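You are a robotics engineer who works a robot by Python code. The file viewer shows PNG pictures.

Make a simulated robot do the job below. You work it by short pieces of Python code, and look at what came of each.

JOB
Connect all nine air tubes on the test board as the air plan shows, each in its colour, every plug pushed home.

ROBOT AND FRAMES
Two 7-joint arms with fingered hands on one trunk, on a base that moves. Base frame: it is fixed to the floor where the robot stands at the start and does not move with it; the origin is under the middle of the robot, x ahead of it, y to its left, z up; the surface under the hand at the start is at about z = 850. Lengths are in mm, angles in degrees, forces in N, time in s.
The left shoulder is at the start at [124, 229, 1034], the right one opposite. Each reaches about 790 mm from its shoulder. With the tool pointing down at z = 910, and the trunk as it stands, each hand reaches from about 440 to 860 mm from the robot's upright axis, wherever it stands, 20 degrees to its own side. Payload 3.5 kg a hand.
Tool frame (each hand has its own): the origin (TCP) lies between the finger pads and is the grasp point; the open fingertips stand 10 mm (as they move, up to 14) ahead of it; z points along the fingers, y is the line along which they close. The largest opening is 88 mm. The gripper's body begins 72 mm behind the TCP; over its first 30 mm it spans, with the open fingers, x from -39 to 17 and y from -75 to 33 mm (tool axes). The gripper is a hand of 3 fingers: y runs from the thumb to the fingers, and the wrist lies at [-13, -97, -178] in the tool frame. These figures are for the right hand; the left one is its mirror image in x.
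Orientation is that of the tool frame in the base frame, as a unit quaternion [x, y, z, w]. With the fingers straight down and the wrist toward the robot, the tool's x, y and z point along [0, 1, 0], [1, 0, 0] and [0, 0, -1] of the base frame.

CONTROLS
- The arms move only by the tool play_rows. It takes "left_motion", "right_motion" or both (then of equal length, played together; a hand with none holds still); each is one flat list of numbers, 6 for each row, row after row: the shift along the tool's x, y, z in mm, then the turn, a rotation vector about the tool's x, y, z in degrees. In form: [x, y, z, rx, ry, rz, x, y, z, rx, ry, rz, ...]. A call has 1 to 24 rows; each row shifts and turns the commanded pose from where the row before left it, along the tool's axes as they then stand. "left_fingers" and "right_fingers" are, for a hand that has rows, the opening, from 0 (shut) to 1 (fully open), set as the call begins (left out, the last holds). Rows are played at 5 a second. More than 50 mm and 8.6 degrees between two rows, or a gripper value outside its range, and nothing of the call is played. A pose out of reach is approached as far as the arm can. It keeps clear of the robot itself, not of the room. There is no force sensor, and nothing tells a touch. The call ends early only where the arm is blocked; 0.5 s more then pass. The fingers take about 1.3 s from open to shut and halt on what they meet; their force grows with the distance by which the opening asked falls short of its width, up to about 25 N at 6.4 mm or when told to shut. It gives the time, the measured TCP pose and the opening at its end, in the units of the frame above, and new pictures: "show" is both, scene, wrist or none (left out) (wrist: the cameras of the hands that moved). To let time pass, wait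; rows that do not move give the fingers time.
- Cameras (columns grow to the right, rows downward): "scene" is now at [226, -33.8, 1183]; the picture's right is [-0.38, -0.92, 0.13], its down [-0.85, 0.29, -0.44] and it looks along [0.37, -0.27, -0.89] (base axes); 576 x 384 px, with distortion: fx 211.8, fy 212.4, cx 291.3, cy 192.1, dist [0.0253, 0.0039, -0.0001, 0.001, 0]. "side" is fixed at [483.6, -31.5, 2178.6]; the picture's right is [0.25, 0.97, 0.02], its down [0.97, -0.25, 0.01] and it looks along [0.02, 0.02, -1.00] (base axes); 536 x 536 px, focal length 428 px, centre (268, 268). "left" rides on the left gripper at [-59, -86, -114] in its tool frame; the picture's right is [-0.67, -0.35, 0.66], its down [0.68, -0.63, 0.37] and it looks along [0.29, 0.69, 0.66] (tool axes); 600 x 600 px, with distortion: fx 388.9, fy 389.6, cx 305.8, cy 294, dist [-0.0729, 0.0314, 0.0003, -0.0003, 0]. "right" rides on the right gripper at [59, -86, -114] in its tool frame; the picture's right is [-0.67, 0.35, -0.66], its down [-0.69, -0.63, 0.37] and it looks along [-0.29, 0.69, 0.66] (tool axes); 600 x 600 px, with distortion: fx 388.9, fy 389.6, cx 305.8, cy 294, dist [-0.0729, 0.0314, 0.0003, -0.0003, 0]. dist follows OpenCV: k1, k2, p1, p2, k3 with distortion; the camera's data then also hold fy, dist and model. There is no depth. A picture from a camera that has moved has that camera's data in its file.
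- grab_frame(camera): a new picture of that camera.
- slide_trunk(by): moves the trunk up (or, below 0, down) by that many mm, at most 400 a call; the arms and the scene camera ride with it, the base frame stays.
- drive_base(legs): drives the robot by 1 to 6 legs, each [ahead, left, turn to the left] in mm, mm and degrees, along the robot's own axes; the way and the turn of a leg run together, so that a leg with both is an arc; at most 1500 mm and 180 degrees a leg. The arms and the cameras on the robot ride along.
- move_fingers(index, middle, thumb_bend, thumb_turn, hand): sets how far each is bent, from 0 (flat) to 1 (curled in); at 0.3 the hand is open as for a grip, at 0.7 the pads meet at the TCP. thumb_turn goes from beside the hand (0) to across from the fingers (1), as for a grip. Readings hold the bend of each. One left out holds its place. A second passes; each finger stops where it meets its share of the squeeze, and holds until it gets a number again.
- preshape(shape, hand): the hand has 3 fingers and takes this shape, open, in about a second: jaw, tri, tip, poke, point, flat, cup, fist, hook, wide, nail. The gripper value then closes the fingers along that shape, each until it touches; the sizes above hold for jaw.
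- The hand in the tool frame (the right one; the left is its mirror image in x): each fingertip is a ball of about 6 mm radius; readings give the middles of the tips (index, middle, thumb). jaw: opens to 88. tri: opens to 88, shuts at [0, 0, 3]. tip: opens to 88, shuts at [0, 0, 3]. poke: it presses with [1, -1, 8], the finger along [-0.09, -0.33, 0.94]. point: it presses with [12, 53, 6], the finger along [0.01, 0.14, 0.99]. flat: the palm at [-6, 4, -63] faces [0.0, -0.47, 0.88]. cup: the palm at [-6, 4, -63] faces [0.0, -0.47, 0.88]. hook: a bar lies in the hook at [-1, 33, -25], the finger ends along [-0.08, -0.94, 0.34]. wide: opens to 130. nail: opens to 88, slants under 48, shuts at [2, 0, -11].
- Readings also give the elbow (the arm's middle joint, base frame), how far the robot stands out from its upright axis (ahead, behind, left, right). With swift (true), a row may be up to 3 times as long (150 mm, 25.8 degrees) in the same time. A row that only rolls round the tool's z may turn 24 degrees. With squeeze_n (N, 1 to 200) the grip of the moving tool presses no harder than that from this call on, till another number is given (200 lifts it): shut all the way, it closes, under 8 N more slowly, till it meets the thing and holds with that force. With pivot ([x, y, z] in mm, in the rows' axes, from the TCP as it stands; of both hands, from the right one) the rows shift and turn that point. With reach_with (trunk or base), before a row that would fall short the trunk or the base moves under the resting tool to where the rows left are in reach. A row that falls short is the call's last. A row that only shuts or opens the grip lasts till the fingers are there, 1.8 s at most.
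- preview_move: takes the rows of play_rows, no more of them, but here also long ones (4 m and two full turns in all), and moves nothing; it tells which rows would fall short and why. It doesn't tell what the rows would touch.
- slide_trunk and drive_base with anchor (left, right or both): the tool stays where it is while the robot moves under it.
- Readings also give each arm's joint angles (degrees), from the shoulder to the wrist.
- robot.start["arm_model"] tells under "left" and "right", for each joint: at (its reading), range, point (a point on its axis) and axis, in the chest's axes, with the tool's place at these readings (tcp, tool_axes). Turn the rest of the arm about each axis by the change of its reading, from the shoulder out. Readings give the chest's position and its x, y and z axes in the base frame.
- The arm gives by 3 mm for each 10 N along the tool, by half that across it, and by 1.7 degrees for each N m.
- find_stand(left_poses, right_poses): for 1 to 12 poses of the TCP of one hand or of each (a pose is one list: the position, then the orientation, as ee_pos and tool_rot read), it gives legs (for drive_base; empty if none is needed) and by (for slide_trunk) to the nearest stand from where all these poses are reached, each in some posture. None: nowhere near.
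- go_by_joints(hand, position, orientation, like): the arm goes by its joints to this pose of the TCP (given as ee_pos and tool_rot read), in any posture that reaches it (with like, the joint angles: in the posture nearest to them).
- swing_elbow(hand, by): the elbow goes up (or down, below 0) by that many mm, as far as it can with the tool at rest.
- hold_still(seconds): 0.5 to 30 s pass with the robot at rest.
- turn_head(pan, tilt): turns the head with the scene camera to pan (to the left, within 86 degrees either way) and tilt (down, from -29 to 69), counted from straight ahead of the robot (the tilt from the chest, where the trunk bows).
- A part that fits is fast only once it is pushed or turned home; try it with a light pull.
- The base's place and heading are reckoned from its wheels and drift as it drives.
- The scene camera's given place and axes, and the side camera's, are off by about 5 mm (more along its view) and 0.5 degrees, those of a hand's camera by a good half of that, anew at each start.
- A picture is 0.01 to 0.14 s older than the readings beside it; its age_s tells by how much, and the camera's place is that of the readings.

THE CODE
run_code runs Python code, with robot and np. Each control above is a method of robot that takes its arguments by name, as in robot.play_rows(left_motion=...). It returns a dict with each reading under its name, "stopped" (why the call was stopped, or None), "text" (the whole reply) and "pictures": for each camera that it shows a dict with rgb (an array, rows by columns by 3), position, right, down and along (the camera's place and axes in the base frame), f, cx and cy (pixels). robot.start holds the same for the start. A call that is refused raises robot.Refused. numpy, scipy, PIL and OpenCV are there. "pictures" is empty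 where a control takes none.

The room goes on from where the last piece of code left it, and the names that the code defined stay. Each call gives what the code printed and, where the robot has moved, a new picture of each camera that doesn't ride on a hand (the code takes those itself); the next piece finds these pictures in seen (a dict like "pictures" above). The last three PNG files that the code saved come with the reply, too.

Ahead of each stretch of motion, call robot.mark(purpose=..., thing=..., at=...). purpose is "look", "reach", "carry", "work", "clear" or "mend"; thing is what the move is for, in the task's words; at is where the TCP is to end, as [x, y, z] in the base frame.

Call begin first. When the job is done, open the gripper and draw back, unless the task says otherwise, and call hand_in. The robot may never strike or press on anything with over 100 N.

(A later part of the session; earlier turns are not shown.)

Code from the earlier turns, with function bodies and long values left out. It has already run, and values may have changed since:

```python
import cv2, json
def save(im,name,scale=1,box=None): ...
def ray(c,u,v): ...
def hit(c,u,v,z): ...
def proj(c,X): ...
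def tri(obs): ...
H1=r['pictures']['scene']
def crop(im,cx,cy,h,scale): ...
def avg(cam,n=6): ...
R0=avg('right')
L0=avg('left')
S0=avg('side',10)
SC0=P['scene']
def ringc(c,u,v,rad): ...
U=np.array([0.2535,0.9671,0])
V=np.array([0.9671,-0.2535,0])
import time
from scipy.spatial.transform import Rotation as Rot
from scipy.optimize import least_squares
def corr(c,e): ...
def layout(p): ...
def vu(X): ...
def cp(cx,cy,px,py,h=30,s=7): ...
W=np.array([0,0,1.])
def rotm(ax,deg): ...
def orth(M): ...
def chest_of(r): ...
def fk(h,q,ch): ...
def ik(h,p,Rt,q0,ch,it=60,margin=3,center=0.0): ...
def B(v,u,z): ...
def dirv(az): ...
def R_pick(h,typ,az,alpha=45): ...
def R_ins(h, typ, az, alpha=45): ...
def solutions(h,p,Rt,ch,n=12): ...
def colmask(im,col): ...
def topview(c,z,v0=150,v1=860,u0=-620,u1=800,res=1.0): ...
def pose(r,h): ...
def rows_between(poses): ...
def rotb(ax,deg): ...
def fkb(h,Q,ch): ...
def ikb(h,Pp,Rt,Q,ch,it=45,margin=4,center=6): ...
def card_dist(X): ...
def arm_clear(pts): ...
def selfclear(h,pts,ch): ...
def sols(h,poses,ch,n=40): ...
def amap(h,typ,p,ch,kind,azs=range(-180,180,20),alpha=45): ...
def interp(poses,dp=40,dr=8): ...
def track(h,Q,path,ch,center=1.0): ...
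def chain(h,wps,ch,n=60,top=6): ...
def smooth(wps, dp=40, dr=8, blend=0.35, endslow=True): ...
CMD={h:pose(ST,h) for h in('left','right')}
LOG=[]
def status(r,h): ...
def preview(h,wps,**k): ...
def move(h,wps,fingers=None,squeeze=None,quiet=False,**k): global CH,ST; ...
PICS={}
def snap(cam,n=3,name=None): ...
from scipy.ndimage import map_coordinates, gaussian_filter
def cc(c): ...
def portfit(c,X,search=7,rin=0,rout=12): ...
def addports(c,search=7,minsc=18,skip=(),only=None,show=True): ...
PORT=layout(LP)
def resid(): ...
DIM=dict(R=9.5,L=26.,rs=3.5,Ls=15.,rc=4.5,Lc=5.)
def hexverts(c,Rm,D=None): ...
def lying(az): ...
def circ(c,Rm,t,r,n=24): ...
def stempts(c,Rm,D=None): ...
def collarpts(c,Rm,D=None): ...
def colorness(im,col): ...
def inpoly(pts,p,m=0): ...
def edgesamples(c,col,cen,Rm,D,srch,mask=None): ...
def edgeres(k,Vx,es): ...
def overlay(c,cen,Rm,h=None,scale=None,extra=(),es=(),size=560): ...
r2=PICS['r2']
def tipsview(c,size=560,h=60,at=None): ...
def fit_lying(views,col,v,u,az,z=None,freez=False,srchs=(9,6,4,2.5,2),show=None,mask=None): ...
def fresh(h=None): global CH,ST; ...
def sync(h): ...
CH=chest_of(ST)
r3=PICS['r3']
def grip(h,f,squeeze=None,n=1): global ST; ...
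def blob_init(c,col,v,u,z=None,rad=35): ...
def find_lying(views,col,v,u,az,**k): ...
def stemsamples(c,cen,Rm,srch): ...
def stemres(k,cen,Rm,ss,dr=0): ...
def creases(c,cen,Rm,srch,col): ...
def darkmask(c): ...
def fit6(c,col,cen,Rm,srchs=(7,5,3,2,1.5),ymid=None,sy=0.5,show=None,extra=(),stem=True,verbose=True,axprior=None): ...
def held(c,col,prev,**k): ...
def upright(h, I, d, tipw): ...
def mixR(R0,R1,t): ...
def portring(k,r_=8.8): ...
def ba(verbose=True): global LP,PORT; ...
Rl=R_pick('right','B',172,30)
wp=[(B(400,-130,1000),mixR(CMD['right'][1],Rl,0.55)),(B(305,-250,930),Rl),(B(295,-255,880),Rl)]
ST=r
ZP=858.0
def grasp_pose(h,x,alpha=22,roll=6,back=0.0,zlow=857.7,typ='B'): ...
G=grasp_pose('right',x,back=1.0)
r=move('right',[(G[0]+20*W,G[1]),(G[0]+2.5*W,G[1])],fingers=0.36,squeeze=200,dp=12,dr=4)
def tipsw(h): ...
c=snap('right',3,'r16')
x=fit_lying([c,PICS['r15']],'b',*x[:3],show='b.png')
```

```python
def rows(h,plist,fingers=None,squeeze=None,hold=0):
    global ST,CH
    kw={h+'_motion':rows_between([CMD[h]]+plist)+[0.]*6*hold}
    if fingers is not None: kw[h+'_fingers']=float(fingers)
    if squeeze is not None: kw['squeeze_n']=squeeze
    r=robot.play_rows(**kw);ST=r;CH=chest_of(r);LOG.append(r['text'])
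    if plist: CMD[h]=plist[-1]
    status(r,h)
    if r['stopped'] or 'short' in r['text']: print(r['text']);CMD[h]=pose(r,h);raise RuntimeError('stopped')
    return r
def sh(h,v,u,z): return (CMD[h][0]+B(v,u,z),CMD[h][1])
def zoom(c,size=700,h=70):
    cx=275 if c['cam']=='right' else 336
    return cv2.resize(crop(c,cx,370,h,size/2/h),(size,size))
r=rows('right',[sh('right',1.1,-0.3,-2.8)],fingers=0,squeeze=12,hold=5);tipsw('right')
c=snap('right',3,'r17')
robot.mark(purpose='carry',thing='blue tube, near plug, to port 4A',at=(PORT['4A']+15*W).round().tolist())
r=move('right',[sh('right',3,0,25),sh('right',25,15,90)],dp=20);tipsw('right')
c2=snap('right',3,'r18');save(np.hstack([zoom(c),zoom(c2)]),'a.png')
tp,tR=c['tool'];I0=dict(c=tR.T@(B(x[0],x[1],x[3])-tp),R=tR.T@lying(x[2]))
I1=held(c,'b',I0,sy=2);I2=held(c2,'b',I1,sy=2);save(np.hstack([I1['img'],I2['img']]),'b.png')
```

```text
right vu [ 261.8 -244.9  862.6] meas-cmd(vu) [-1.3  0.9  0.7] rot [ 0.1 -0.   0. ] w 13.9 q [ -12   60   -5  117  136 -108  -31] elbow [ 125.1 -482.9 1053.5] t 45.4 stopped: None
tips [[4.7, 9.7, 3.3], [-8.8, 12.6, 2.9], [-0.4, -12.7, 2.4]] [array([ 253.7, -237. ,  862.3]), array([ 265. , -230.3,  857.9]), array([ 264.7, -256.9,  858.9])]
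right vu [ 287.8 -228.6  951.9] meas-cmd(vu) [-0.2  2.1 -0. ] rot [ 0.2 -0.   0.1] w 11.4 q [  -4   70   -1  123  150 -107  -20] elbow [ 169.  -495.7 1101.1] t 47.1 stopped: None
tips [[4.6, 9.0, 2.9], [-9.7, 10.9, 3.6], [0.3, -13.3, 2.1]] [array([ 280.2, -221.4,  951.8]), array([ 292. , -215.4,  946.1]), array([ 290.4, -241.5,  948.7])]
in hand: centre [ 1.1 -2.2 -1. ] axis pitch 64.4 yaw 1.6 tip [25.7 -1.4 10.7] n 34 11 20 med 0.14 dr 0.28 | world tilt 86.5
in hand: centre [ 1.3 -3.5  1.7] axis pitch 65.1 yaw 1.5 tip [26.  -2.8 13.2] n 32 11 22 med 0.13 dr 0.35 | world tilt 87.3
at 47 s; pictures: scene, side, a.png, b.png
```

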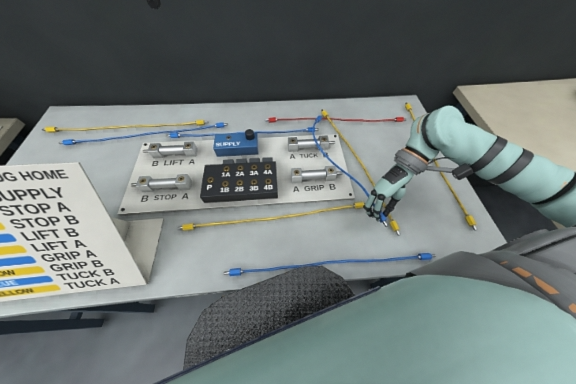

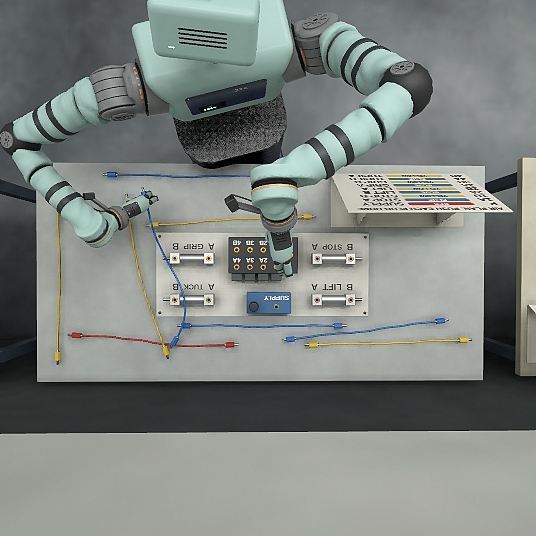

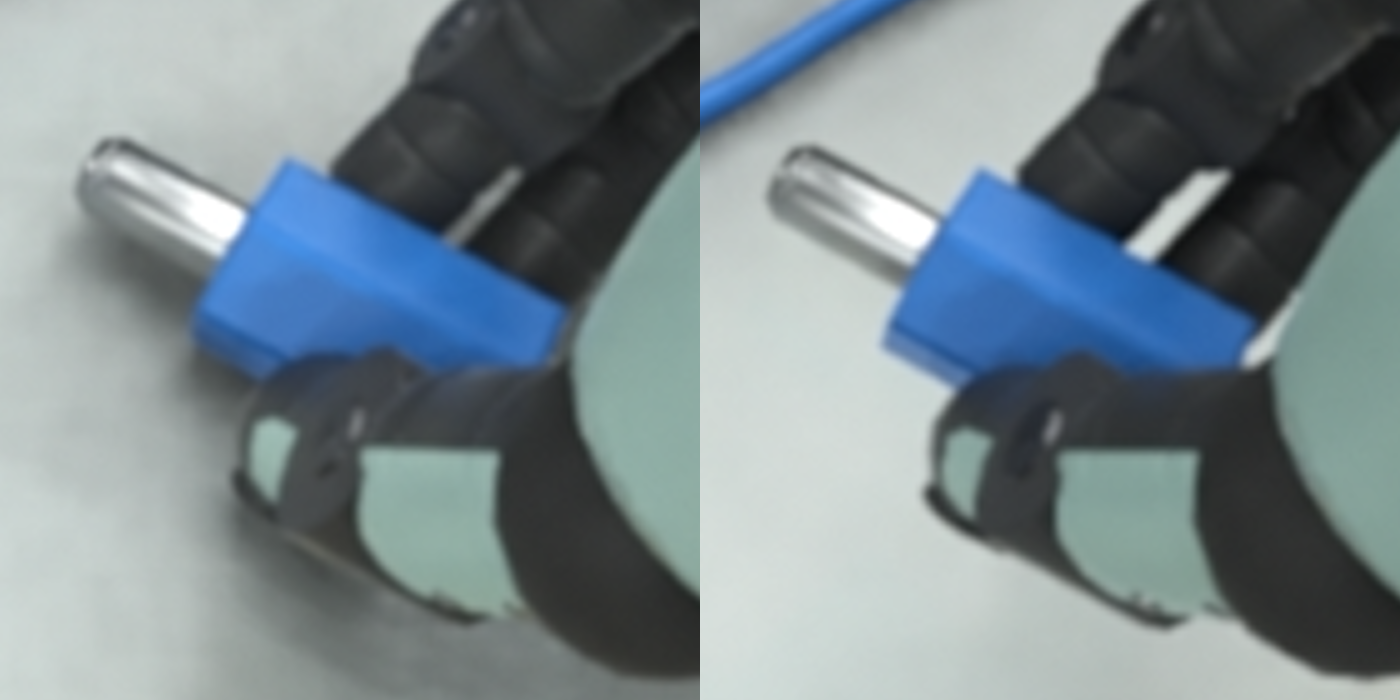

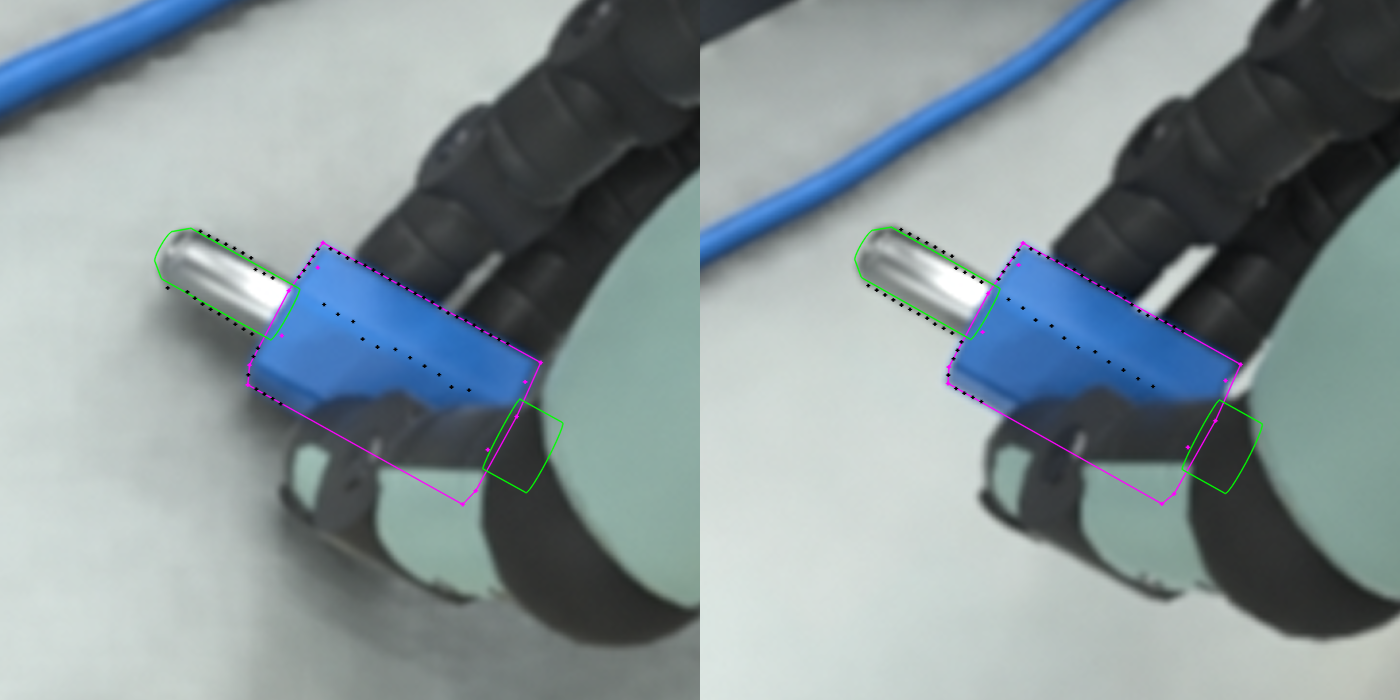

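```python
GAM=2.2
def colorness(im,col):
    im=255*(np.array(im).astype(float)/255)**GAM;r,g,b=im[...,0],im[...,1],im[...,2]
    if col=='y': return (r+g)/2-b
    if col=='b': return b-r
    if col=='r': return r-(g+b)/2
def clearcache():
    for c in list(PICS.values())+[R0,L0,S0,SC0,H1]:
        for k in('_cy','_cb','_cr'): c.pop(k,None)
items=[dict(x=[362,-226,-87],col='y',v=[R0,r2,PICS['r1'],PICS['r5']]),dict(x=[288,-302,173],col='y',v=[r2,r3,PICS['r5'],PICS['r7']]),dict(x=[731,8,87],col='r',v=[L0,R0,PICS['l1'],PICS['r1']]),dict(x=[714,195,-83],col='b',v=[L0,R0,PICS['l1'],PICS['r1']]),dict(x=[261,-246,-164],col='b',v=[PICS['r15'],PICS['r16']]),dict(x=[288,-259,174],col='b',v=[PICS['r5'],PICS['r7'],PICS['r8']])]
for GAM in(1.0,1.6,2.2):
    clearcache()
    y=np.array([858,8.6,26]+sum([it['x'] for it in items],[]),float)
    for srch in[7,4,2.5,2]:
        D=dict(DIM,R=y[1],L=y[2]);ES=[]
        for i,it in enumerate(items):
            v,u,az=y[3+3*i:6+3*i]
            for c in it['v']: ES.append((i,cc(c),edgesamples(c,it['col'],B(v,u,y[0]),lying(az),D,srch),c))
        def res(y):
            D=dict(DIM,R=y[1],L=y[2]);return np.concatenate([edgeres(k,hexverts(B(y[3+3*i],y[4+3*i],y[0]),lying(y[5+3*i]),D),es) for i,k,es,c in ES])
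        s=least_squares(res,y,loss='cauchy',f_scale=max(0.4,srch/5));y=s.x
    D=dict(DIM,R=y[1],L=y[2])
    print(GAM,y[:3].round(2),len(s.fun),np.median(np.abs(s.fun)).round(2),[round(float(np.median(edgeres(k,hexverts(B(y[3+3*i],y[4+3*i],y[0]),lying(y[5+3*i]),D),es))),2) if es else None for i,k,es,c in ES])
```

```text
1.0 [860.2    8.4   25.06] 835 0.41 [-0.22, -0.03, -0.33, -0.13, -0.21, -0.65, -0.73, 0.13, -0.38, -0.43, -0.05, -0.27, -0.39, -0.4, -0.01, -0.15, 0.09, 0.59, -0.05, 0.42, -0.77]
1.6 [859.9    8.44  25.26] 824 0.35 [-0.01, 0.06, -0.22, -0.05, -0.29, -0.8, -0.6, 0.08, -0.56, -0.33, -0.0, -0.15, -0.5, -0.71, 0.09, -0.17, -0.07, 0.38, -0.19, 0.42, -0.31]
2.2 [859.67   8.45  25.19] 806 0.34 [0.15, 0.12, -0.02, 0.02, -0.22, -0.71, -0.48, 0.07, -0.57, -0.28, 0.17, -0.05, -0.49, -0.59, 0.11, -0.15, -0.09, 0.19, -0.35, 0.39, -0.16]
at 47 s; pictures: none, as the robot has not moved
```

```python
GAM=1.8;clearcache();DIM.update(R=8.5,L=25.5)
def ymid_of(c,dy=1.8): t=c['tips'];return ((t[0][1]+t[1][1])/2+t[2][1])/2+dy
I2=held(c2,'b',I2,ymid=ymid_of(c2),sy=0.15);I=I2
H=upright('right',I,-22,PORT['4A']+35*W)
wp=[(B(390,-130,1010),mixR(CMD['right'][1],H[1],0.45)),(H[0]+B(-8,-12,25),mixR(CMD['right'][1],H[1],0.95)),H]
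fin=upright('right',I,-22,PORT['4A']-15*W)
preview('right',wp+[fin],blend=0)
T=track('right',ST['right_joint angles'],smooth([CMD['right']]+wp+[fin]),CH);print({k:v.round() for k,v in T.items() if k!='hist'})
r=move('right',wp,dp=35,dr=7.5);tipsw('right')
c=snap('right',1,'r19');time.sleep(1);cb=snap('right',3,'r20');save(cb,'b.png',1.6)
Ia=held(c,'b',I,ymid=ymid_of(c),sy=0.15);Ib=held(cb,'b',Ia,ymid=ymid_of(cb),sy=0.15);save(np.hstack([Ia['img'],Ib['img']]),'a.png')
```

```text
in hand: centre [0.  0.1 6.9] axis pitch 67.8 yaw -0.7 tip [25.2 -0.2 17.2] n 33 12 22 med 0.23 dr 0.46 | world tilt 89.7
15 rows: every row is in reach
{'Q': array([[ 12.,  10., -39., 113., -20., -68.,  -6.]]), 'err': array([13.]), 'mg': array([4.]), 'ez': array([911.]), 'card': array([273.]), 'self': array([-20.]), 'trav': array([210.])}
right vu [482.5  32.7 959.4] meas-cmd(vu) [-1.5  1.2 -2.2] rot [-0.2  0.  -0.4] w 0.0 q [ 18  13 -41 120 -10 -82  -4] elbow [ 199.7 -241.1  923.2] t 51.4 stopped: None
tips [[5.5, 3.1, 3.1], [-9.7, 2.1, 2.1], [-1.2, -1.7, 1.7]] [array([484.4,  35.3, 953.2]), array([488.4,  32.5, 967.6]), array([483.7,  30.4, 959.9])]
numpy/_core/fromnumeric.py:3860: RuntimeWarning: Mean of empty slice.
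  return _methods._mean(a, axis=axis, dtype=dtype,
numpy/_core/_methods.py:144: RuntimeWarning: invalid value encountered in scalar divide
  ret = ret.dtype.type(ret / rcount)
in hand: centre [0.  2.3 6.9] axis pitch 67.8 yaw -0.7 tip [25.3  1.9 17.3] n 0 0 0 med nan dr 0.00 | world tilt 0.2
in hand: centre [0.  2.3 6.9] axis pitch 67.8 yaw -0.7 tip [25.3  1.9 17.3] n 0 0 0 med nan dr 0.00 | world tilt 0.2
at 51 s; pictures: scene, side, b.png, a.png
```

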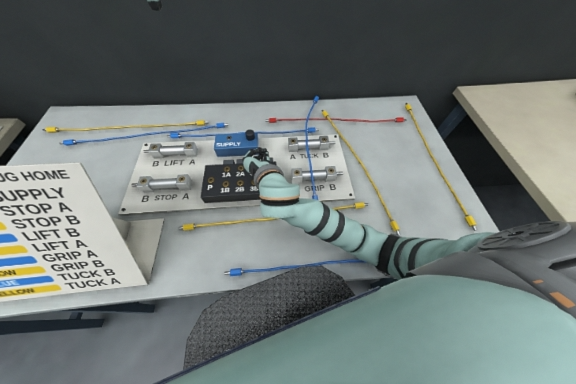

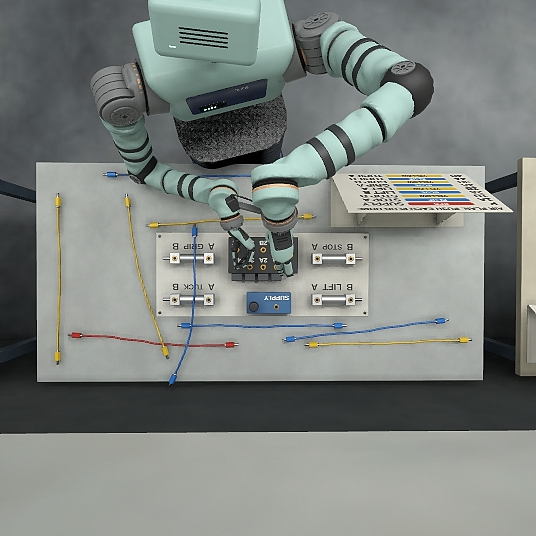

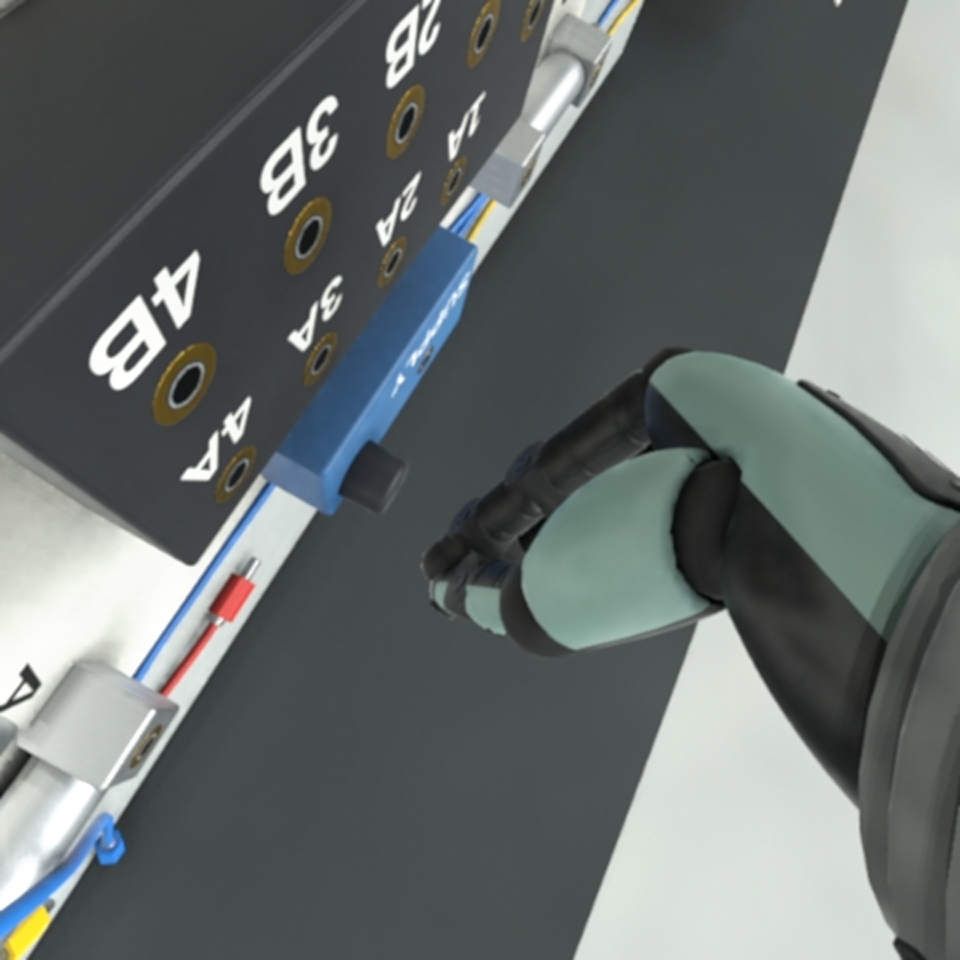

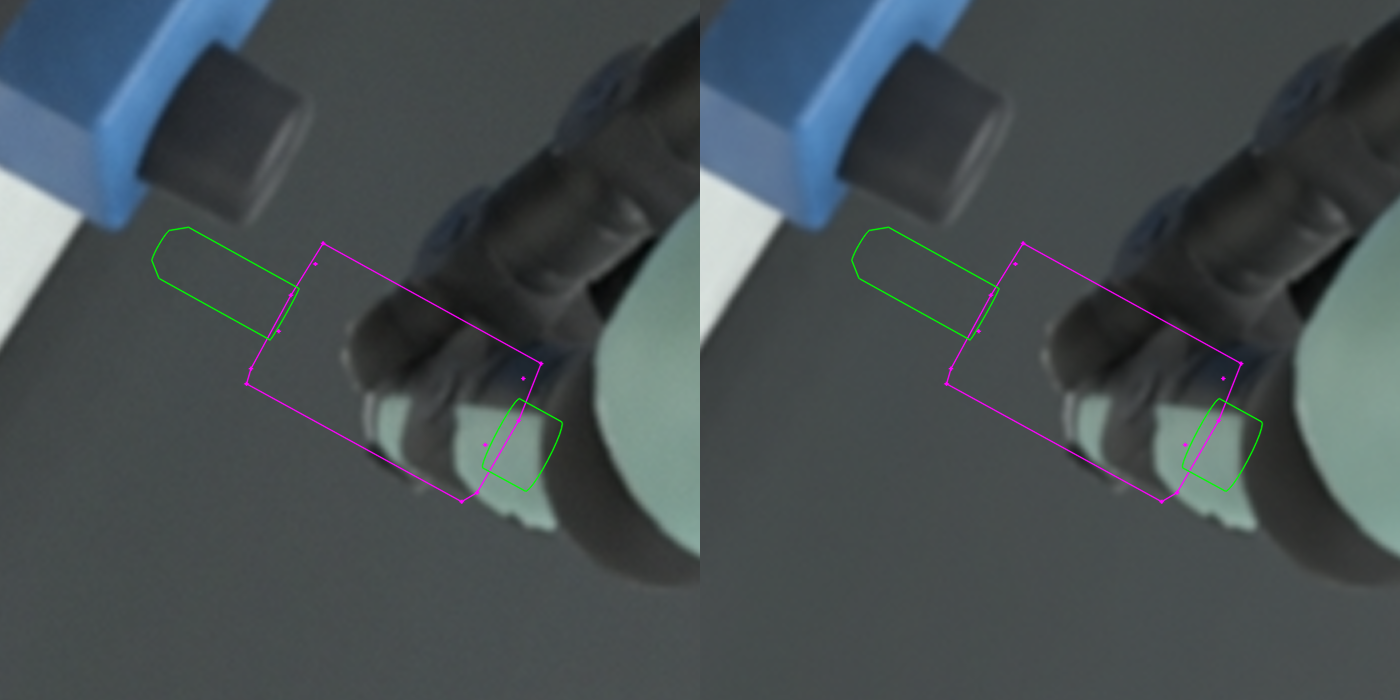

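```python
sd=snap('side',6,'sd3');sc=snap('scene',6,'s3')
save(np.hstack([cv2.resize(crop(sd,185,305,95,4.5),(850,850)),cv2.resize(crop(sc,315,155,70,6),(850,850))]),'a.png')
save(np.hstack([zoom(PICS['r11'],560,50),zoom(PICS['r14'],560,50),zoom(PICS['r18'],560,50)]),'b.png')
print(LOG[-1])
```

```text
time_s: 51.4
left_ee_pos: [467.0, 17.2, 1302.7]
left_tool_rot: [0.706, 0.708, 0.0, 0.001]
left_grip_width: 87.7
left_shape: jaw
left_bend: [0.3, 0.3, 0.3, 0.97]
left_fingertips: [[-5.2, 49.4, 2.2], [10.1, 50.2, 3.0], [-0.3, -49.6, 0.6]]
left_joint angles: [135.9, 47.5, -89.1, 92.6, 128.1, -97.2, 103.4]
left_elbow: [256.8, 295.9, 1449.9]
right_ee_pos: [475.1, -90.7, 959.4]
right_tool_rot: [0.263, 0.787, -0.172, 0.53]
right_grip_width: 0.0
right_shape: jaw
right_bend: [0.7, 0.71, 0.71, 1.0]
right_fingertips: [[5.5, 3.1, 3.1], [-9.7, 2.1, 2.1], [-1.2, -1.7, 1.7]]
right_joint angles: [18.1, 13.3, -41.2, 120.2, -9.9, -82.0, -3.9]
right_elbow: [132.1, -283.9, 923.2]
right joints allow a turn about the tool's z of: [70.0, -90.0]
trunk travel left (down, up): [-285.0, 170.0]
robot x, y, heading: [2.3, -6.3, -0.1]
stands out: [531.0, 230.0, 357.0, 355.0]
chest position: [-4.5, -0.6, 1209.4]
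chest axes: [[0.9968, 0.0, -0.0796], [0.0, 1.0, 0.0001], [0.0796, -0.0001, 0.9968]]
head pan, tilt: [-20.0, 55.0]
at 51 s; pictures: a.png, b.png
```

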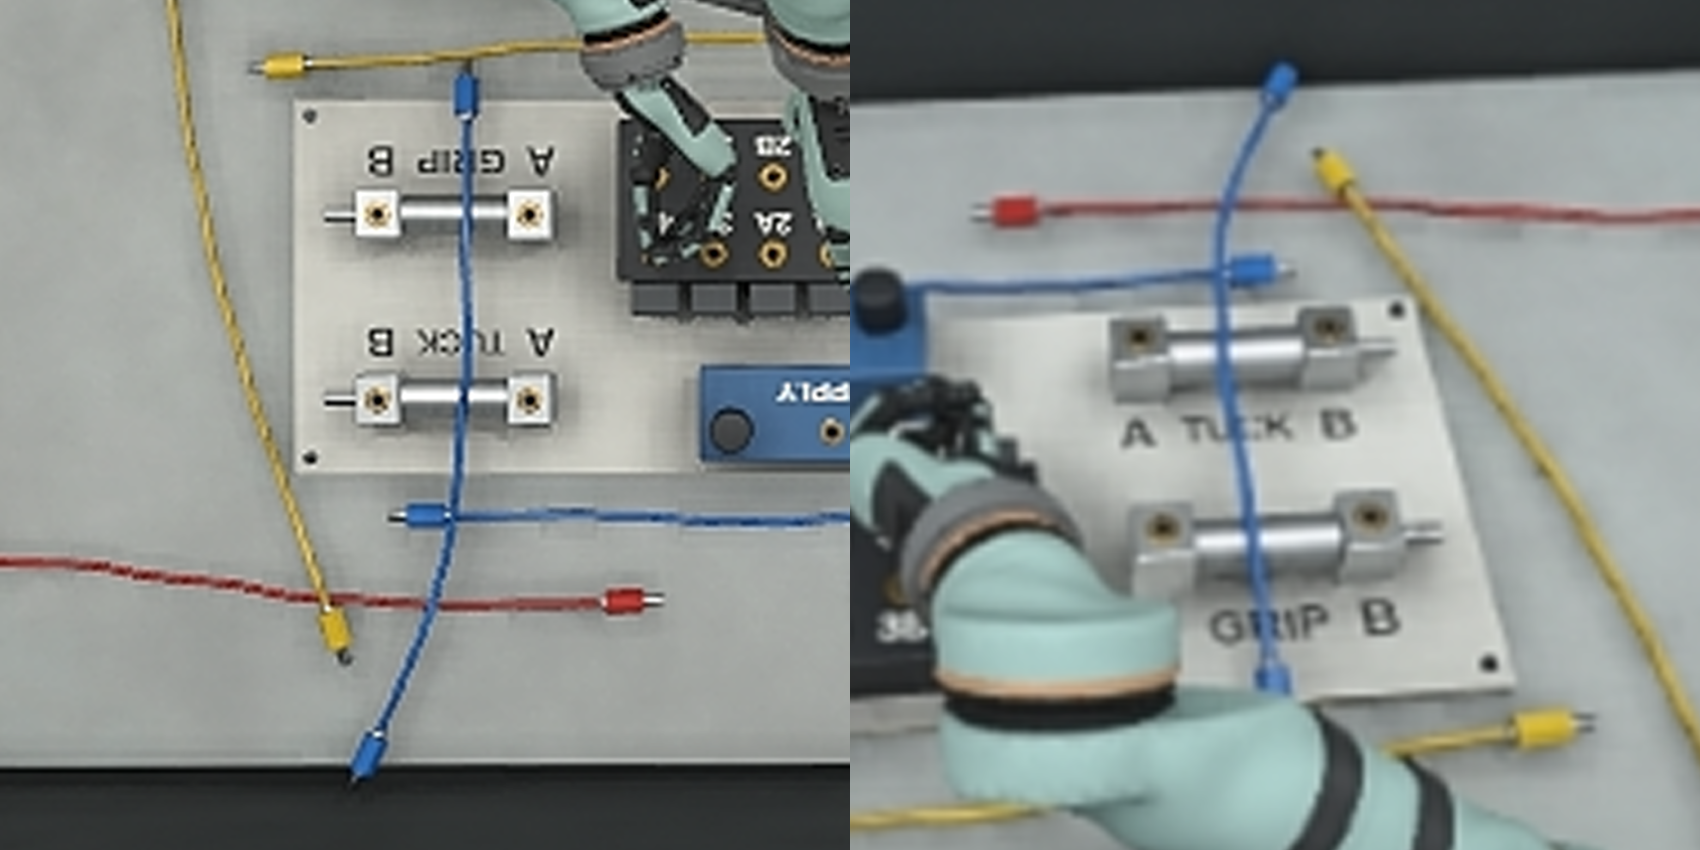

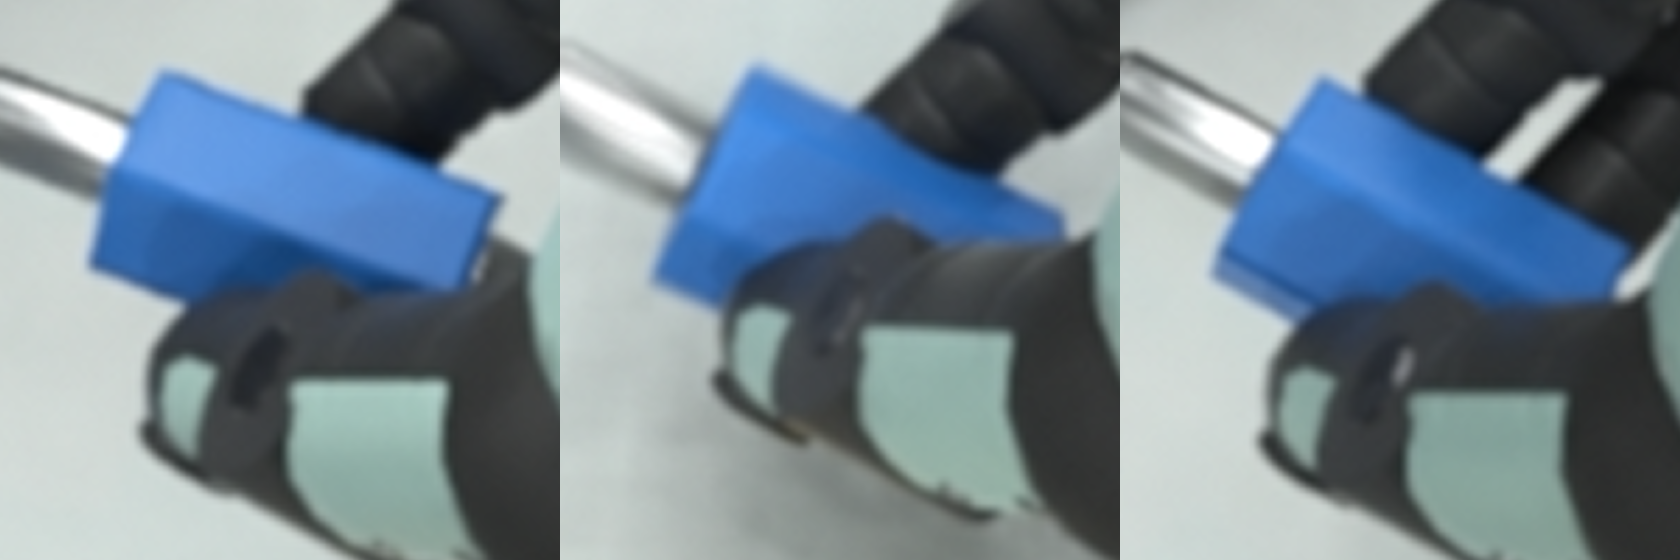

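```python
import matplotlib
print(matplotlib.__version__) if False else None
def trace(c,col,pts,rad=5):
    ch=colorness(c['rgb'],col);out=[]
    P_=np.array(pts,float);s=np.r_[0,np.cumsum(np.linalg.norm(np.diff(P_,axis=0),axis=1))]
    for t in np.arange(0,s[-1],2.0):
        p=np.array([np.interp(t,s,P_[:,0]),np.interp(t,s,P_[:,1])]);q=np.array([np.interp(t+3,s,P_[:,0]),np.interp(t+3,s,P_[:,1])])-np.array([np.interp(t-3,s,P_[:,0]),np.interp(t-3,s,P_[:,1])]);n=np.array([q[1],-q[0]])/np.linalg.norm(q)
        ts=np.arange(-rad,rad,.25);w=np.clip(map_coordinates(ch,[p[1]+ts*n[1],p[0]+ts*n[0]],order=1),0,None);w=np.clip(w-0.4*w.max(),0,None)
        if w.sum()>0: out.append(p+n*(w*ts).sum()/w.sum())
    return np.array(out)
k1=cc(PICS['sd1']);k2=cc(PICS['r13'])
f=lambda x,y:(90+(x-700)/700*220,190+y/700*220)
A=trace(PICS['sd1'],'b',[f(1158,250),f(1120,300),f(1070,345),f(1000,387),f(900,433),f(800,477)],3)
Hh=trace(PICS['r13'],'b',np.array([(455,655),(452,710),(425,770),(380,812),(300,875),(235,930),(205,958)])/1.6,10)
for p in Hh[::10]:
    o,d=ray(k2,*p);best=min(((np.min(np.linalg.norm(A-proj(k1,o+d*t),axis=1)),t) for t in np.arange(130,520,1.)))
    print(vu(o+d*best[1]),round(best[0],2))
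print(vu(hit(k1,*f(775,487),860)))
```

```text
Traceback (most recent call last):
  File "code38", line 2, in <module>
    import matplotlib
ModuleNotFoundError: No module named 'matplotlib'
at 51 s; pictures: none, as the robot has not moved
```

```python
def trace(c,col,pts,rad=5):
    ch=colorness(c['rgb'],col);out=[]
    P_=np.array(pts,float);s=np.r_[0,np.cumsum(np.linalg.norm(np.diff(P_,axis=0),axis=1))]
    at=lambda t:np.array([np.interp(t,s,P_[:,0]),np.interp(t,s,P_[:,1])])
    for t in np.arange(0,s[-1],0.5):
        p=at(t);q=at(t+3)-at(t-3);n=np.array([q[1],-q[0]])/np.linalg.norm(q)
        ts=np.arange(-rad,rad,.25);w=np.clip(map_coordinates(ch,[p[1]+ts*n[1],p[0]+ts*n[0]],order=1),0,None);w=np.clip(w-0.4*w.max(),0,None)
        if w.sum()>0: out.append(p+n*(w*ts).sum()/w.sum())
    return np.array(out)
k1=cc(PICS['sd1']);k2=cc(PICS['r13'])
f=lambda x,y:(90+(x-700)/700*220,190+y/700*220)
A=trace(PICS['sd1'],'b',[f(1158,250),f(1120,300),f(1070,345),f(1000,387),f(900,433),f(800,477)],3)
Hh=trace(PICS['r13'],'b',np.array([(455,655),(452,710),(425,770),(380,812),(300,875),(235,930),(205,958)])/1.6,10)
for p in Hh[::36]:
    o,d=ray(k2,*p);best=min(((np.min(np.linalg.norm(A-proj(k1,o+d*t),axis=1)),t) for t in np.arange(130,520,1.)))
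    print(vu(o+d*best[1]),round(best[0],2))
print(vu(hit(k1,*f(775,487),860)))
import importlib.util
print([m for m in('mujoco','numba','jax','torch','sklearn') if importlib.util.find_spec(m)])
```

```text
[508.4  15.9 969.3] 0.14
[516.6   8.3 970.7] 0.17
[5.263e+02 1.000e-01 9.710e+02] 0.09
[534.6  -8.8 970.1] 0.21
[545.3 -18.5 967.4] 0.08
[553.8 -27.3 963.7] 0.09
[562.7 -37.  958.1] 0.14
[571.1 -47.2 952.6] 0.23
[580.  -58.  946.6] 0.16
[590.2 -69.9 940.3] 0.13
[600.  -81.9 933.3] 0.12
[606.5 -93.  926.3] 0.05
[ 612.6 -104.2  919.1] 0.13
[ 620.1 -116.2  911. ] 0.17
[ 627.3 -128.8  904.1] 0.06
[ 727.5 -349.1  860. ]
['mujoco']
at 51 s; pictures: none, as the robot has not moved
```

```python
def check(h,wps,ez=960,**k):
    path=smooth([CMD[h]]+wps,**k);T=track(h,ST[h+'_joint angles'],path[1:],CH)
    print('track',{k_:np.round(v[0]).tolist() for k_,v in T.items() if k_!='hist'})
    pv=preview(h,wps,**k);return 'every row is in reach' in pv['text'],T
def tip_grasp(h,c,a,alpha=45,back=2.0,dz=0.0,roll=0):
    # c: plug centre, a: its axis toward the stem; fingertips' middles on the axis
    a=np.array(a)/np.linalg.norm(a);lat=np.cross(W,a);lat/=np.linalg.norm(lat);s=np.cross(lat,W)
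    az=np.degrees(np.arctan2(s@U,s@V));R=R_pick(h,'B',az,alpha)
    if roll: R=rotm(s,roll*(1 if h=='right' else -1))@R
    return np.array(c)-a*back+dz*W-R@np.array([0.2,-0.6,3.1]),R
sync('right')
c0=hit(cc(sd),90+466/850*190,210+94/850*190,868);print(vu(c0))
G=tip_grasp('right',c0,dirv(180));hov=(G[0]-G[1][:,2]*60,G[1])
wp=[(CMD['right'][0]+B(-25,-40,50),mixR(CMD['right'][1],hov[1],0.35)),hov]
ok,T=check('right',wp)
print(T['hist'][:,0].round())
```

```text
[ 381.9 -101.1  868. ]
track {'Q': [37.0, 42.0, -26.0, 77.0, 148.0, -122.0, 9.0], 'err': 0.0, 'mg': 14.0, 'ez': 922.0, 'card': 279.0, 'self': 14.0, 'trav': 160.0}
16 rows: every row is in reach
[[  18.   13.  -41.  120.  -10.  -82.   -4.]
 [  18.   13.  -38.  122.   -3.  -85.   -6.]
 [  19.   10.  -33.  126.   10.  -93.   -9.]
 [  20.    6.  -26.  128.   23. -104.  -10.]
 [  22.    2.  -19.  129.   36. -116.   -9.]
 [  25.   -2.  -12.  129.   49. -129.   -4.]
 [  27.   -3.   -6.  128.   64. -141.    5.]
 [  29.    2.   -3.  125.   82. -150.   18.]
 [  31.   12.   -5.  122.   95. -146.   26.]
 [  32.   21.   -7.  118.  102. -138.   26.]
 [  32.   27.   -8.  113.  109. -131.   25.]
 [  32.   32.  -10.  108.  115. -126.   22.]
 [  33.   35.  -13.  102.  121. -122.   19.]
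 [  33.   38.  -15.   95.  129. -120.   16.]
 [  34.   40.  -19.   89.  136. -120.   13.]
 [  36.   42.  -23.   81.  144. -122.   10.]
 [  37.   42.  -26.   77.  148. -122.    9.]]
at 51 s; pictures: scene, side
```

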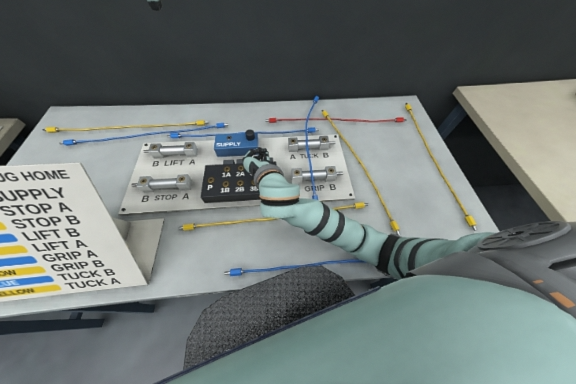

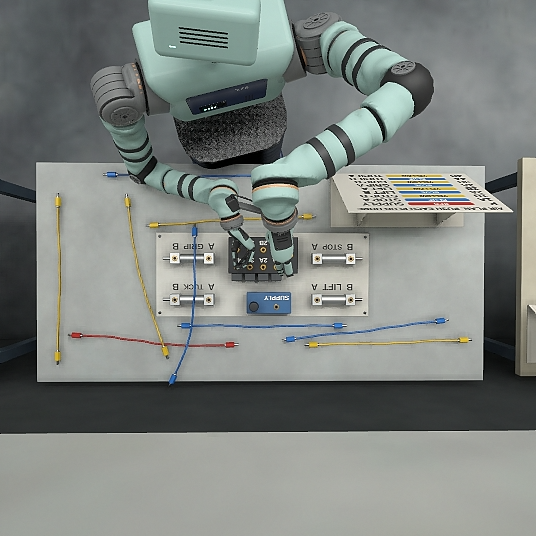

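```python
robot.mark(purpose='mend',thing='blue tube, near plug: take it again',at=c0.round().tolist())
G=tip_grasp('right',c0,dirv(180),alpha=28);hov=(G[0]-G[1][:,2]*70+B(-8,0,0),G[1])
wp=[(CMD['right'][0]+B(-20,-35,60),mixR(CMD['right'][1],hov[1],0.3)),hov]
ok,T=check('right',wp);assert ok
r=move('right',wp,fingers=0.4,squeeze=200)
r=robot.preshape(shape='tip',hand='right');ST=r;status(r,'right')
time.sleep(0.5);c=snap('right',3,'r21');save(c,'a.png',1.6)
```

```text
track {'Q': [28.0, 44.0, -16.0, 99.0, 134.0, -116.0, 10.0], 'err': 0.0, 'mg': 13.0, 'ez': 923.0, 'card': 281.0, 'self': 15.0, 'trav': 144.0}
14 rows: every row is in reach
right vu [409.4 -99.4 932.8] meas-cmd(vu) [-1.   1.1  0.4] rot [0.1 0.1 0.4] w 31.9 q [  26   33   -5  101  136 -136   23] elbow [ 271.1 -328.6  981.6] t 55.1 stopped: None
right vu [409.4 -99.3 932.8] meas-cmd(vu) [-1.1  1.2  0.4] rot [0.1 0.1 0.4] w 83.5 q [  26   33   -5  101  136 -136   23] elbow [ 271.1 -328.6  981.6] t 56.0 stopped: None
at 56 s; pictures: scene, side, a.png
```

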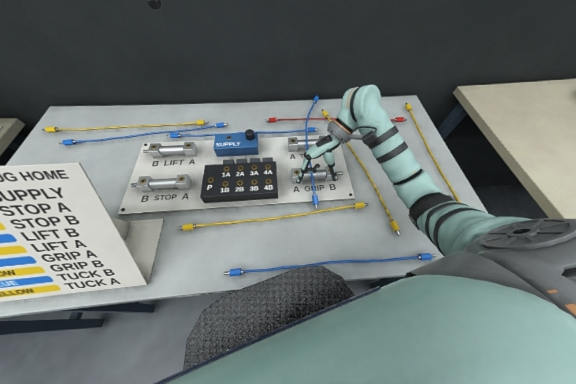

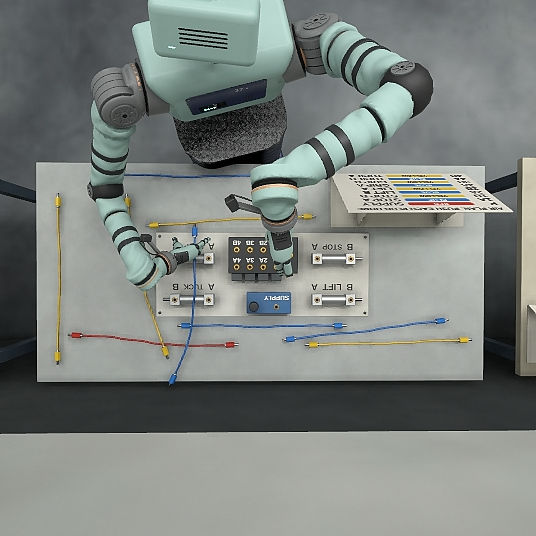

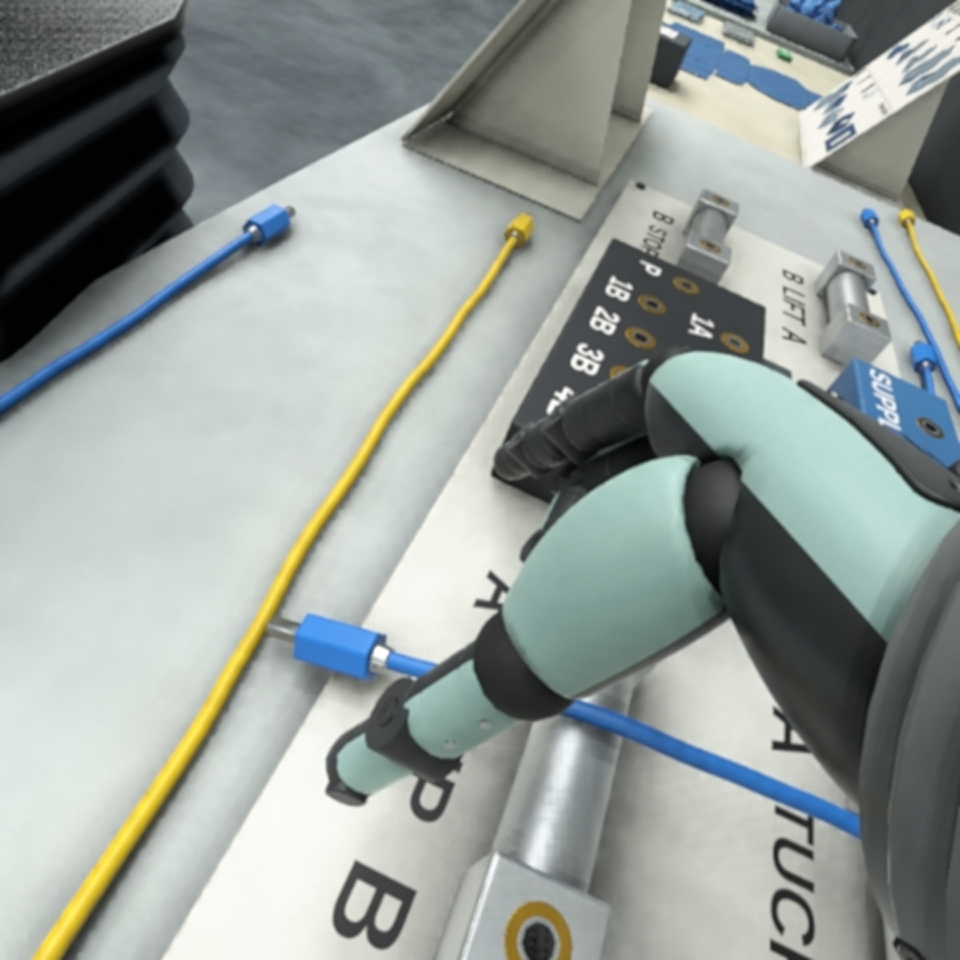

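```python
def fit_free(views,col,cen,Rm,srchs=(9,6,4,2.5,2),show=None,zprior=None,masks=None):
    cen=np.array(cen,float);Rm=np.array(Rm)
    for srch in srchs:
        E=[]
        for c in views:
            k=cc(c);sc=k['f']/np.linalg.norm(cen-k['position']);s_=max(1.5,min(srch,srch*sc/1.5))
            near=sc>1.2
            E.append((k,edgesamples(c,col,cen,Rm,DIM,s_,(masks or {}).get(id(c))),creases(c,cen,Rm,min(s_,3),col) if near and srch<=4 else [],stemsamples(c,cen,Rm,2.5) if near and srch<=2.5 else [],c))
        un=lambda y:(cen+y[:3],Rm@Rot.from_rotvec(np.radians(y[3:6])).as_matrix())
        def f(y):
            c2,R2=un(y);Vx=hexverts(c2,R2);o=[]
            for k,es,cs,ss,c in E: o+=[edgeres(k,Vx,es),0.7*edgeres(k,Vx,cs),0.6*stemres(k,c2,R2,ss,0.2)]
            o+=[y[:3]*0.03,y[3:]*0.02]
            if zprior: o+=[np.full(8,(c2[2]-zprior[0])/zprior[1]*0.1)]
            return np.concatenate(o)
        s=least_squares(f,np.zeros(6),loss='cauchy',f_scale=max(0.35,srch/5));cen,Rm=un(s.x)
    a=Rm[:,2];print('plug',vu(cen),'az %.1f dip %.1f'%(np.degrees(np.arctan2(a@U,a@V)),np.degrees(np.arcsin(-a[2]))),'tip',vu(cen+a*27.2),len(s.fun),np.median(np.abs(s.fun)).round(2))
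    if show: save(np.hstack([overlay(c,cen,Rm,es=es+cs) for k,es,cs,ss,c in E]),show)
    return cen,Rm
addports(PICS['r21'],search=9);ba()
X,e=tri([(cc(PICS['r21']),338/1.6,646/1.6),(cc(sd),90+466/850*190,210+94/850*190)]);print(vu(X),e)
sd=snap('side',4,'sd4');sc=snap('scene',4,'s4')
cen,Rm=fit_free([PICS['r21'],sd,sc],'b',X,rotm(np.cross(W,dirv(180)),12)@lying(180),show='a.png')
```

```text
right 1A(0.6,0.7|29/7) 1B(0.6,0.7|23/6) 2B(0.7,0.7|34/7) P(0.6,0.7|18/6)
LP [431.29 -82.71  14.66 896.63 894.79 900.17  39.98  51.98 161.91  16.
 120.05 172.01 243.74 -83.94 101.89  25.91 150.69] sd [0.35 0.51 0.06 0.42 0.42 0.77] rms 0.33
left [-2.86 -2.42 -2.38  0.08  0.15  0.4 ] [1.04 0.94 0.57 0.1  0.11 0.09]
right [ 2.03  1.05 -3.59  0.02  0.1   0.08] [0.55 0.49 0.31 0.07 0.06 0.05]
[ 382.7 -100.7  868.4] [array([-1.1, -0.4]), array([0. , 0.2])]
plug [ 383.9 -100.8  869.9] az -175.6 dip 14.0 tip [ 357.6 -102.8  863.3] 96 0.14
at 56 s; pictures: a.png
```

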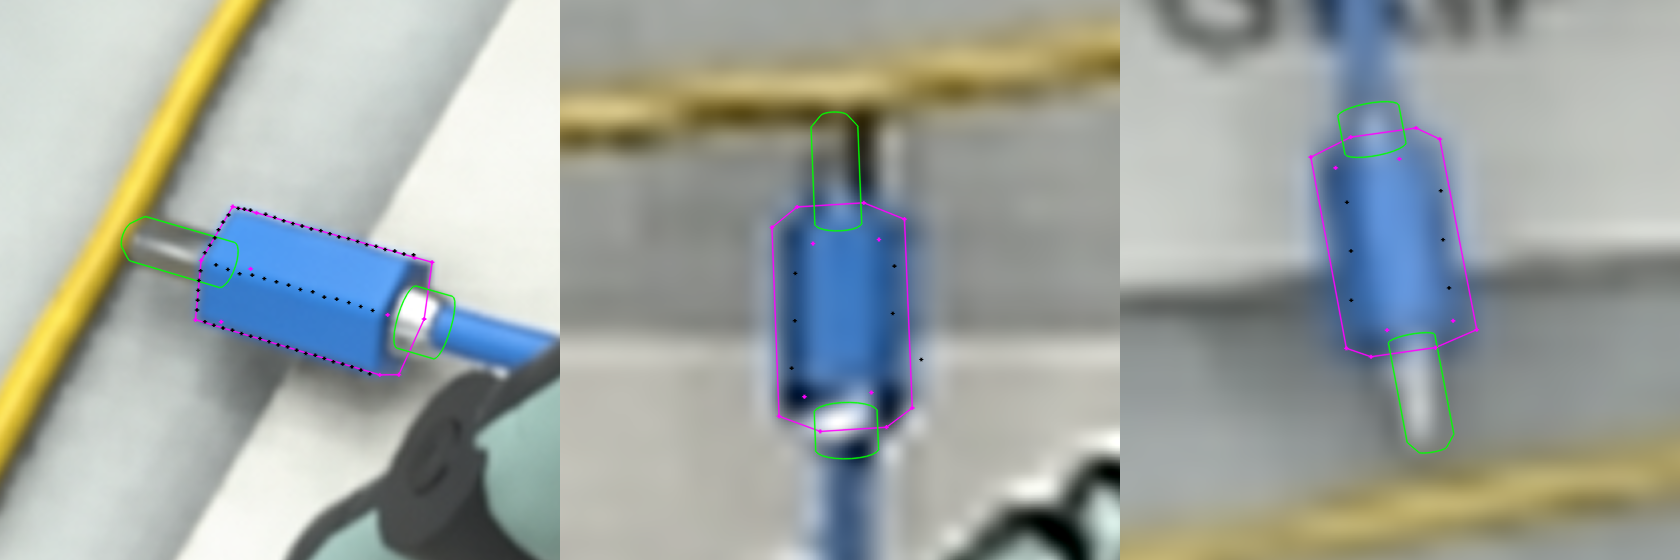

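```python
G=tip_grasp('right',cen,Rm[:,2],alpha=28,back=1.0,dz=-0.3)
Ig=dict(c=G[1].T@(cen-G[0]),R=G[1].T@Rm);Ig['a']=Ig['R'][:,2];Ig['tip']=Ig['c']+27.2*Ig['a'];print(Ig['c'],np.degrees(np.arctan2(Ig['a'][0],Ig['a'][2])))
for d in(-110,-95,-80):
    H=upright('right',Ig,d,PORT['4A']+35*W);fin=upright('right',Ig,d,PORT['4A']-15*W)
    wp=[G,(G[0]+B(-15,10,70),G[1]),(B(340,-20,965),mixR(G[1],H[1],0.3)),(H[0]+B(-25,0,20),mixR(G[1],H[1],0.95)),H,fin]
    ok,T=check('right',wp,blend=0.2)
    T0=track('right',ST['right_joint angles'],smooth([CMD['right']]+wp)[1:],CH,center=0);print({k_:np.round(v[0]).tolist() for k_,v in T0.items() if k_!='hist'})
print(vu(np.array(ST['right_elbow'])))
```

```text
[ 1.08378773 -0.6         3.50446679] 47.98300021293576
track {'Q': [98.0, 3.0, -118.0, 56.0, 131.0, -127.0, 133.0], 'err': 0.0, 'mg': 13.0, 'ez': 972.0, 'card': 123.0, 'self': 129.0, 'trav': 193.0}
22 rows: every row is in reach
{'Q': [86.0, 7.0, -96.0, 56.0, 125.0, -152.0, 147.0], 'err': 0.0, 'mg': 11.0, 'ez': 959.0, 'card': 122.0, 'self': 123.0, 'trav': 183.0}
track {'Q': [99.0, 9.0, -115.0, 71.0, 117.0, -122.0, 130.0], 'err': 0.0, 'mg': 12.0, 'ez': 973.0, 'card': 124.0, 'self': 124.0, 'trav': 178.0}
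21 rows: every row is in reach
{'Q': [82.0, 13.0, -90.0, 71.0, 112.0, -156.0, 144.0], 'err': 0.0, 'mg': 8.0, 'ez': 958.0, 'card': 124.0, 'self': 117.0, 'trav': 168.0}
track {'Q': [96.0, 15.0, -110.0, 84.0, 101.0, -123.0, 127.0], 'err': 0.0, 'mg': 11.0, 'ez': 972.0, 'card': 144.0, 'self': 119.0, 'trav': 164.0}
19 rows: every row is in reach
{'Q': [73.0, 17.0, -82.0, 85.0, 95.0, -158.0, 133.0], 'err': 0.0, 'mg': 4.0, 'ez': 958.0, 'card': 144.0, 'self': 110.0, 'trav': 159.0}
[ 271.1 -328.6  981.6]
at 56 s; pictures: scene, side
```

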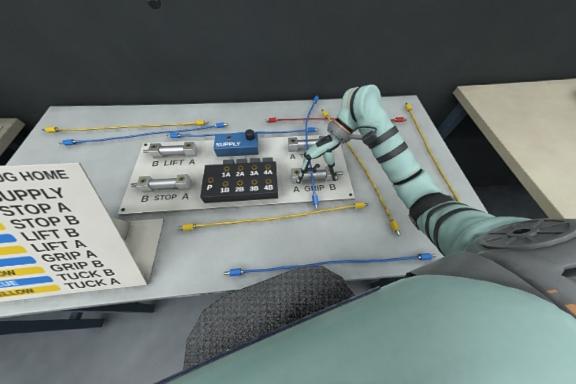

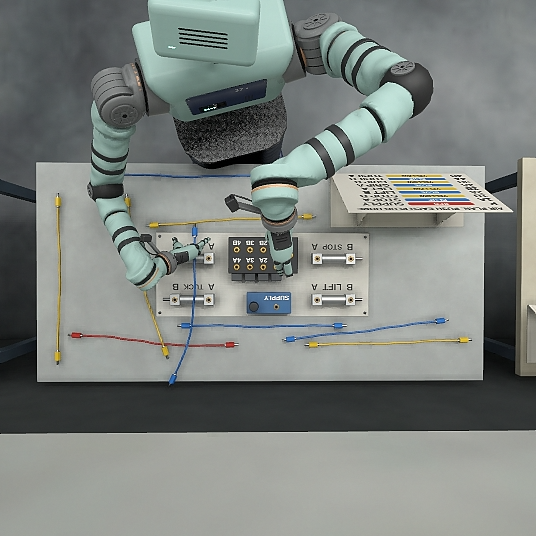

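```python
r=robot.swing_elbow(hand='right',by=110);ST=r;CH=chest_of(r);status(r,'right')
robot.mark(purpose='reach',thing='blue tube, near plug',at=G[0].round().tolist())
off=pose(ST,'right')[0]-CMD['right'][0]
r=move('right',[(G[0]-G[1][:,2]*22-off,G[1]),(G[0]-off,G[1])],fingers=0.38,dp=16);tipsw('right')
c=snap('right',3,'r22')
cen2,Rm2=fit_free([c,PICS['r21'],sd,sc],'b',cen,Rm,srchs=(5,3,2.5,2),show='a.png')
print(vu(tip_grasp('right',cen2,Rm2[:,2],alpha=28,back=1.0,dz=-0.3)[0]-pose(ST,'right')[0]))
```

```text
right vu [409.8 -99.2 933.2] meas-cmd(vu) [-0.7  1.3  0.8] rot [-0.   0.   0.1] w 78.1 q [ 38  61 -38 102 137 -90  -6] elbow [ 312.  -413.  1094.4] t 57.3 stopped: None
right vu [ 387.8 -101.8  873.6] meas-cmd(vu) [ 0.7 -0.6  1.9] rot [0.1 0.1 0.4] w 30.8 q [ 33  56 -40  99 131 -89 -13] elbow [ 296.5 -399.7 1060.8] t 59.3 stopped: None
tips [[0.3, 20.5, 2.7], [-6.4, -2.8, -40.6], [0.1, -22.0, 2.7]] [array([384.8, -81.5, 871.3]), array([ 412.7, -102.7,  906.4]), array([ 388. , -123.9,  871.4])]
plug [ 383.4 -100.9  870. ] az -176.7 dip 16.1 tip [ 357.3 -102.4  862.4] 187 0.19
[-1.9  1.7 -1. ]
at 59 s; pictures: scene, side
```

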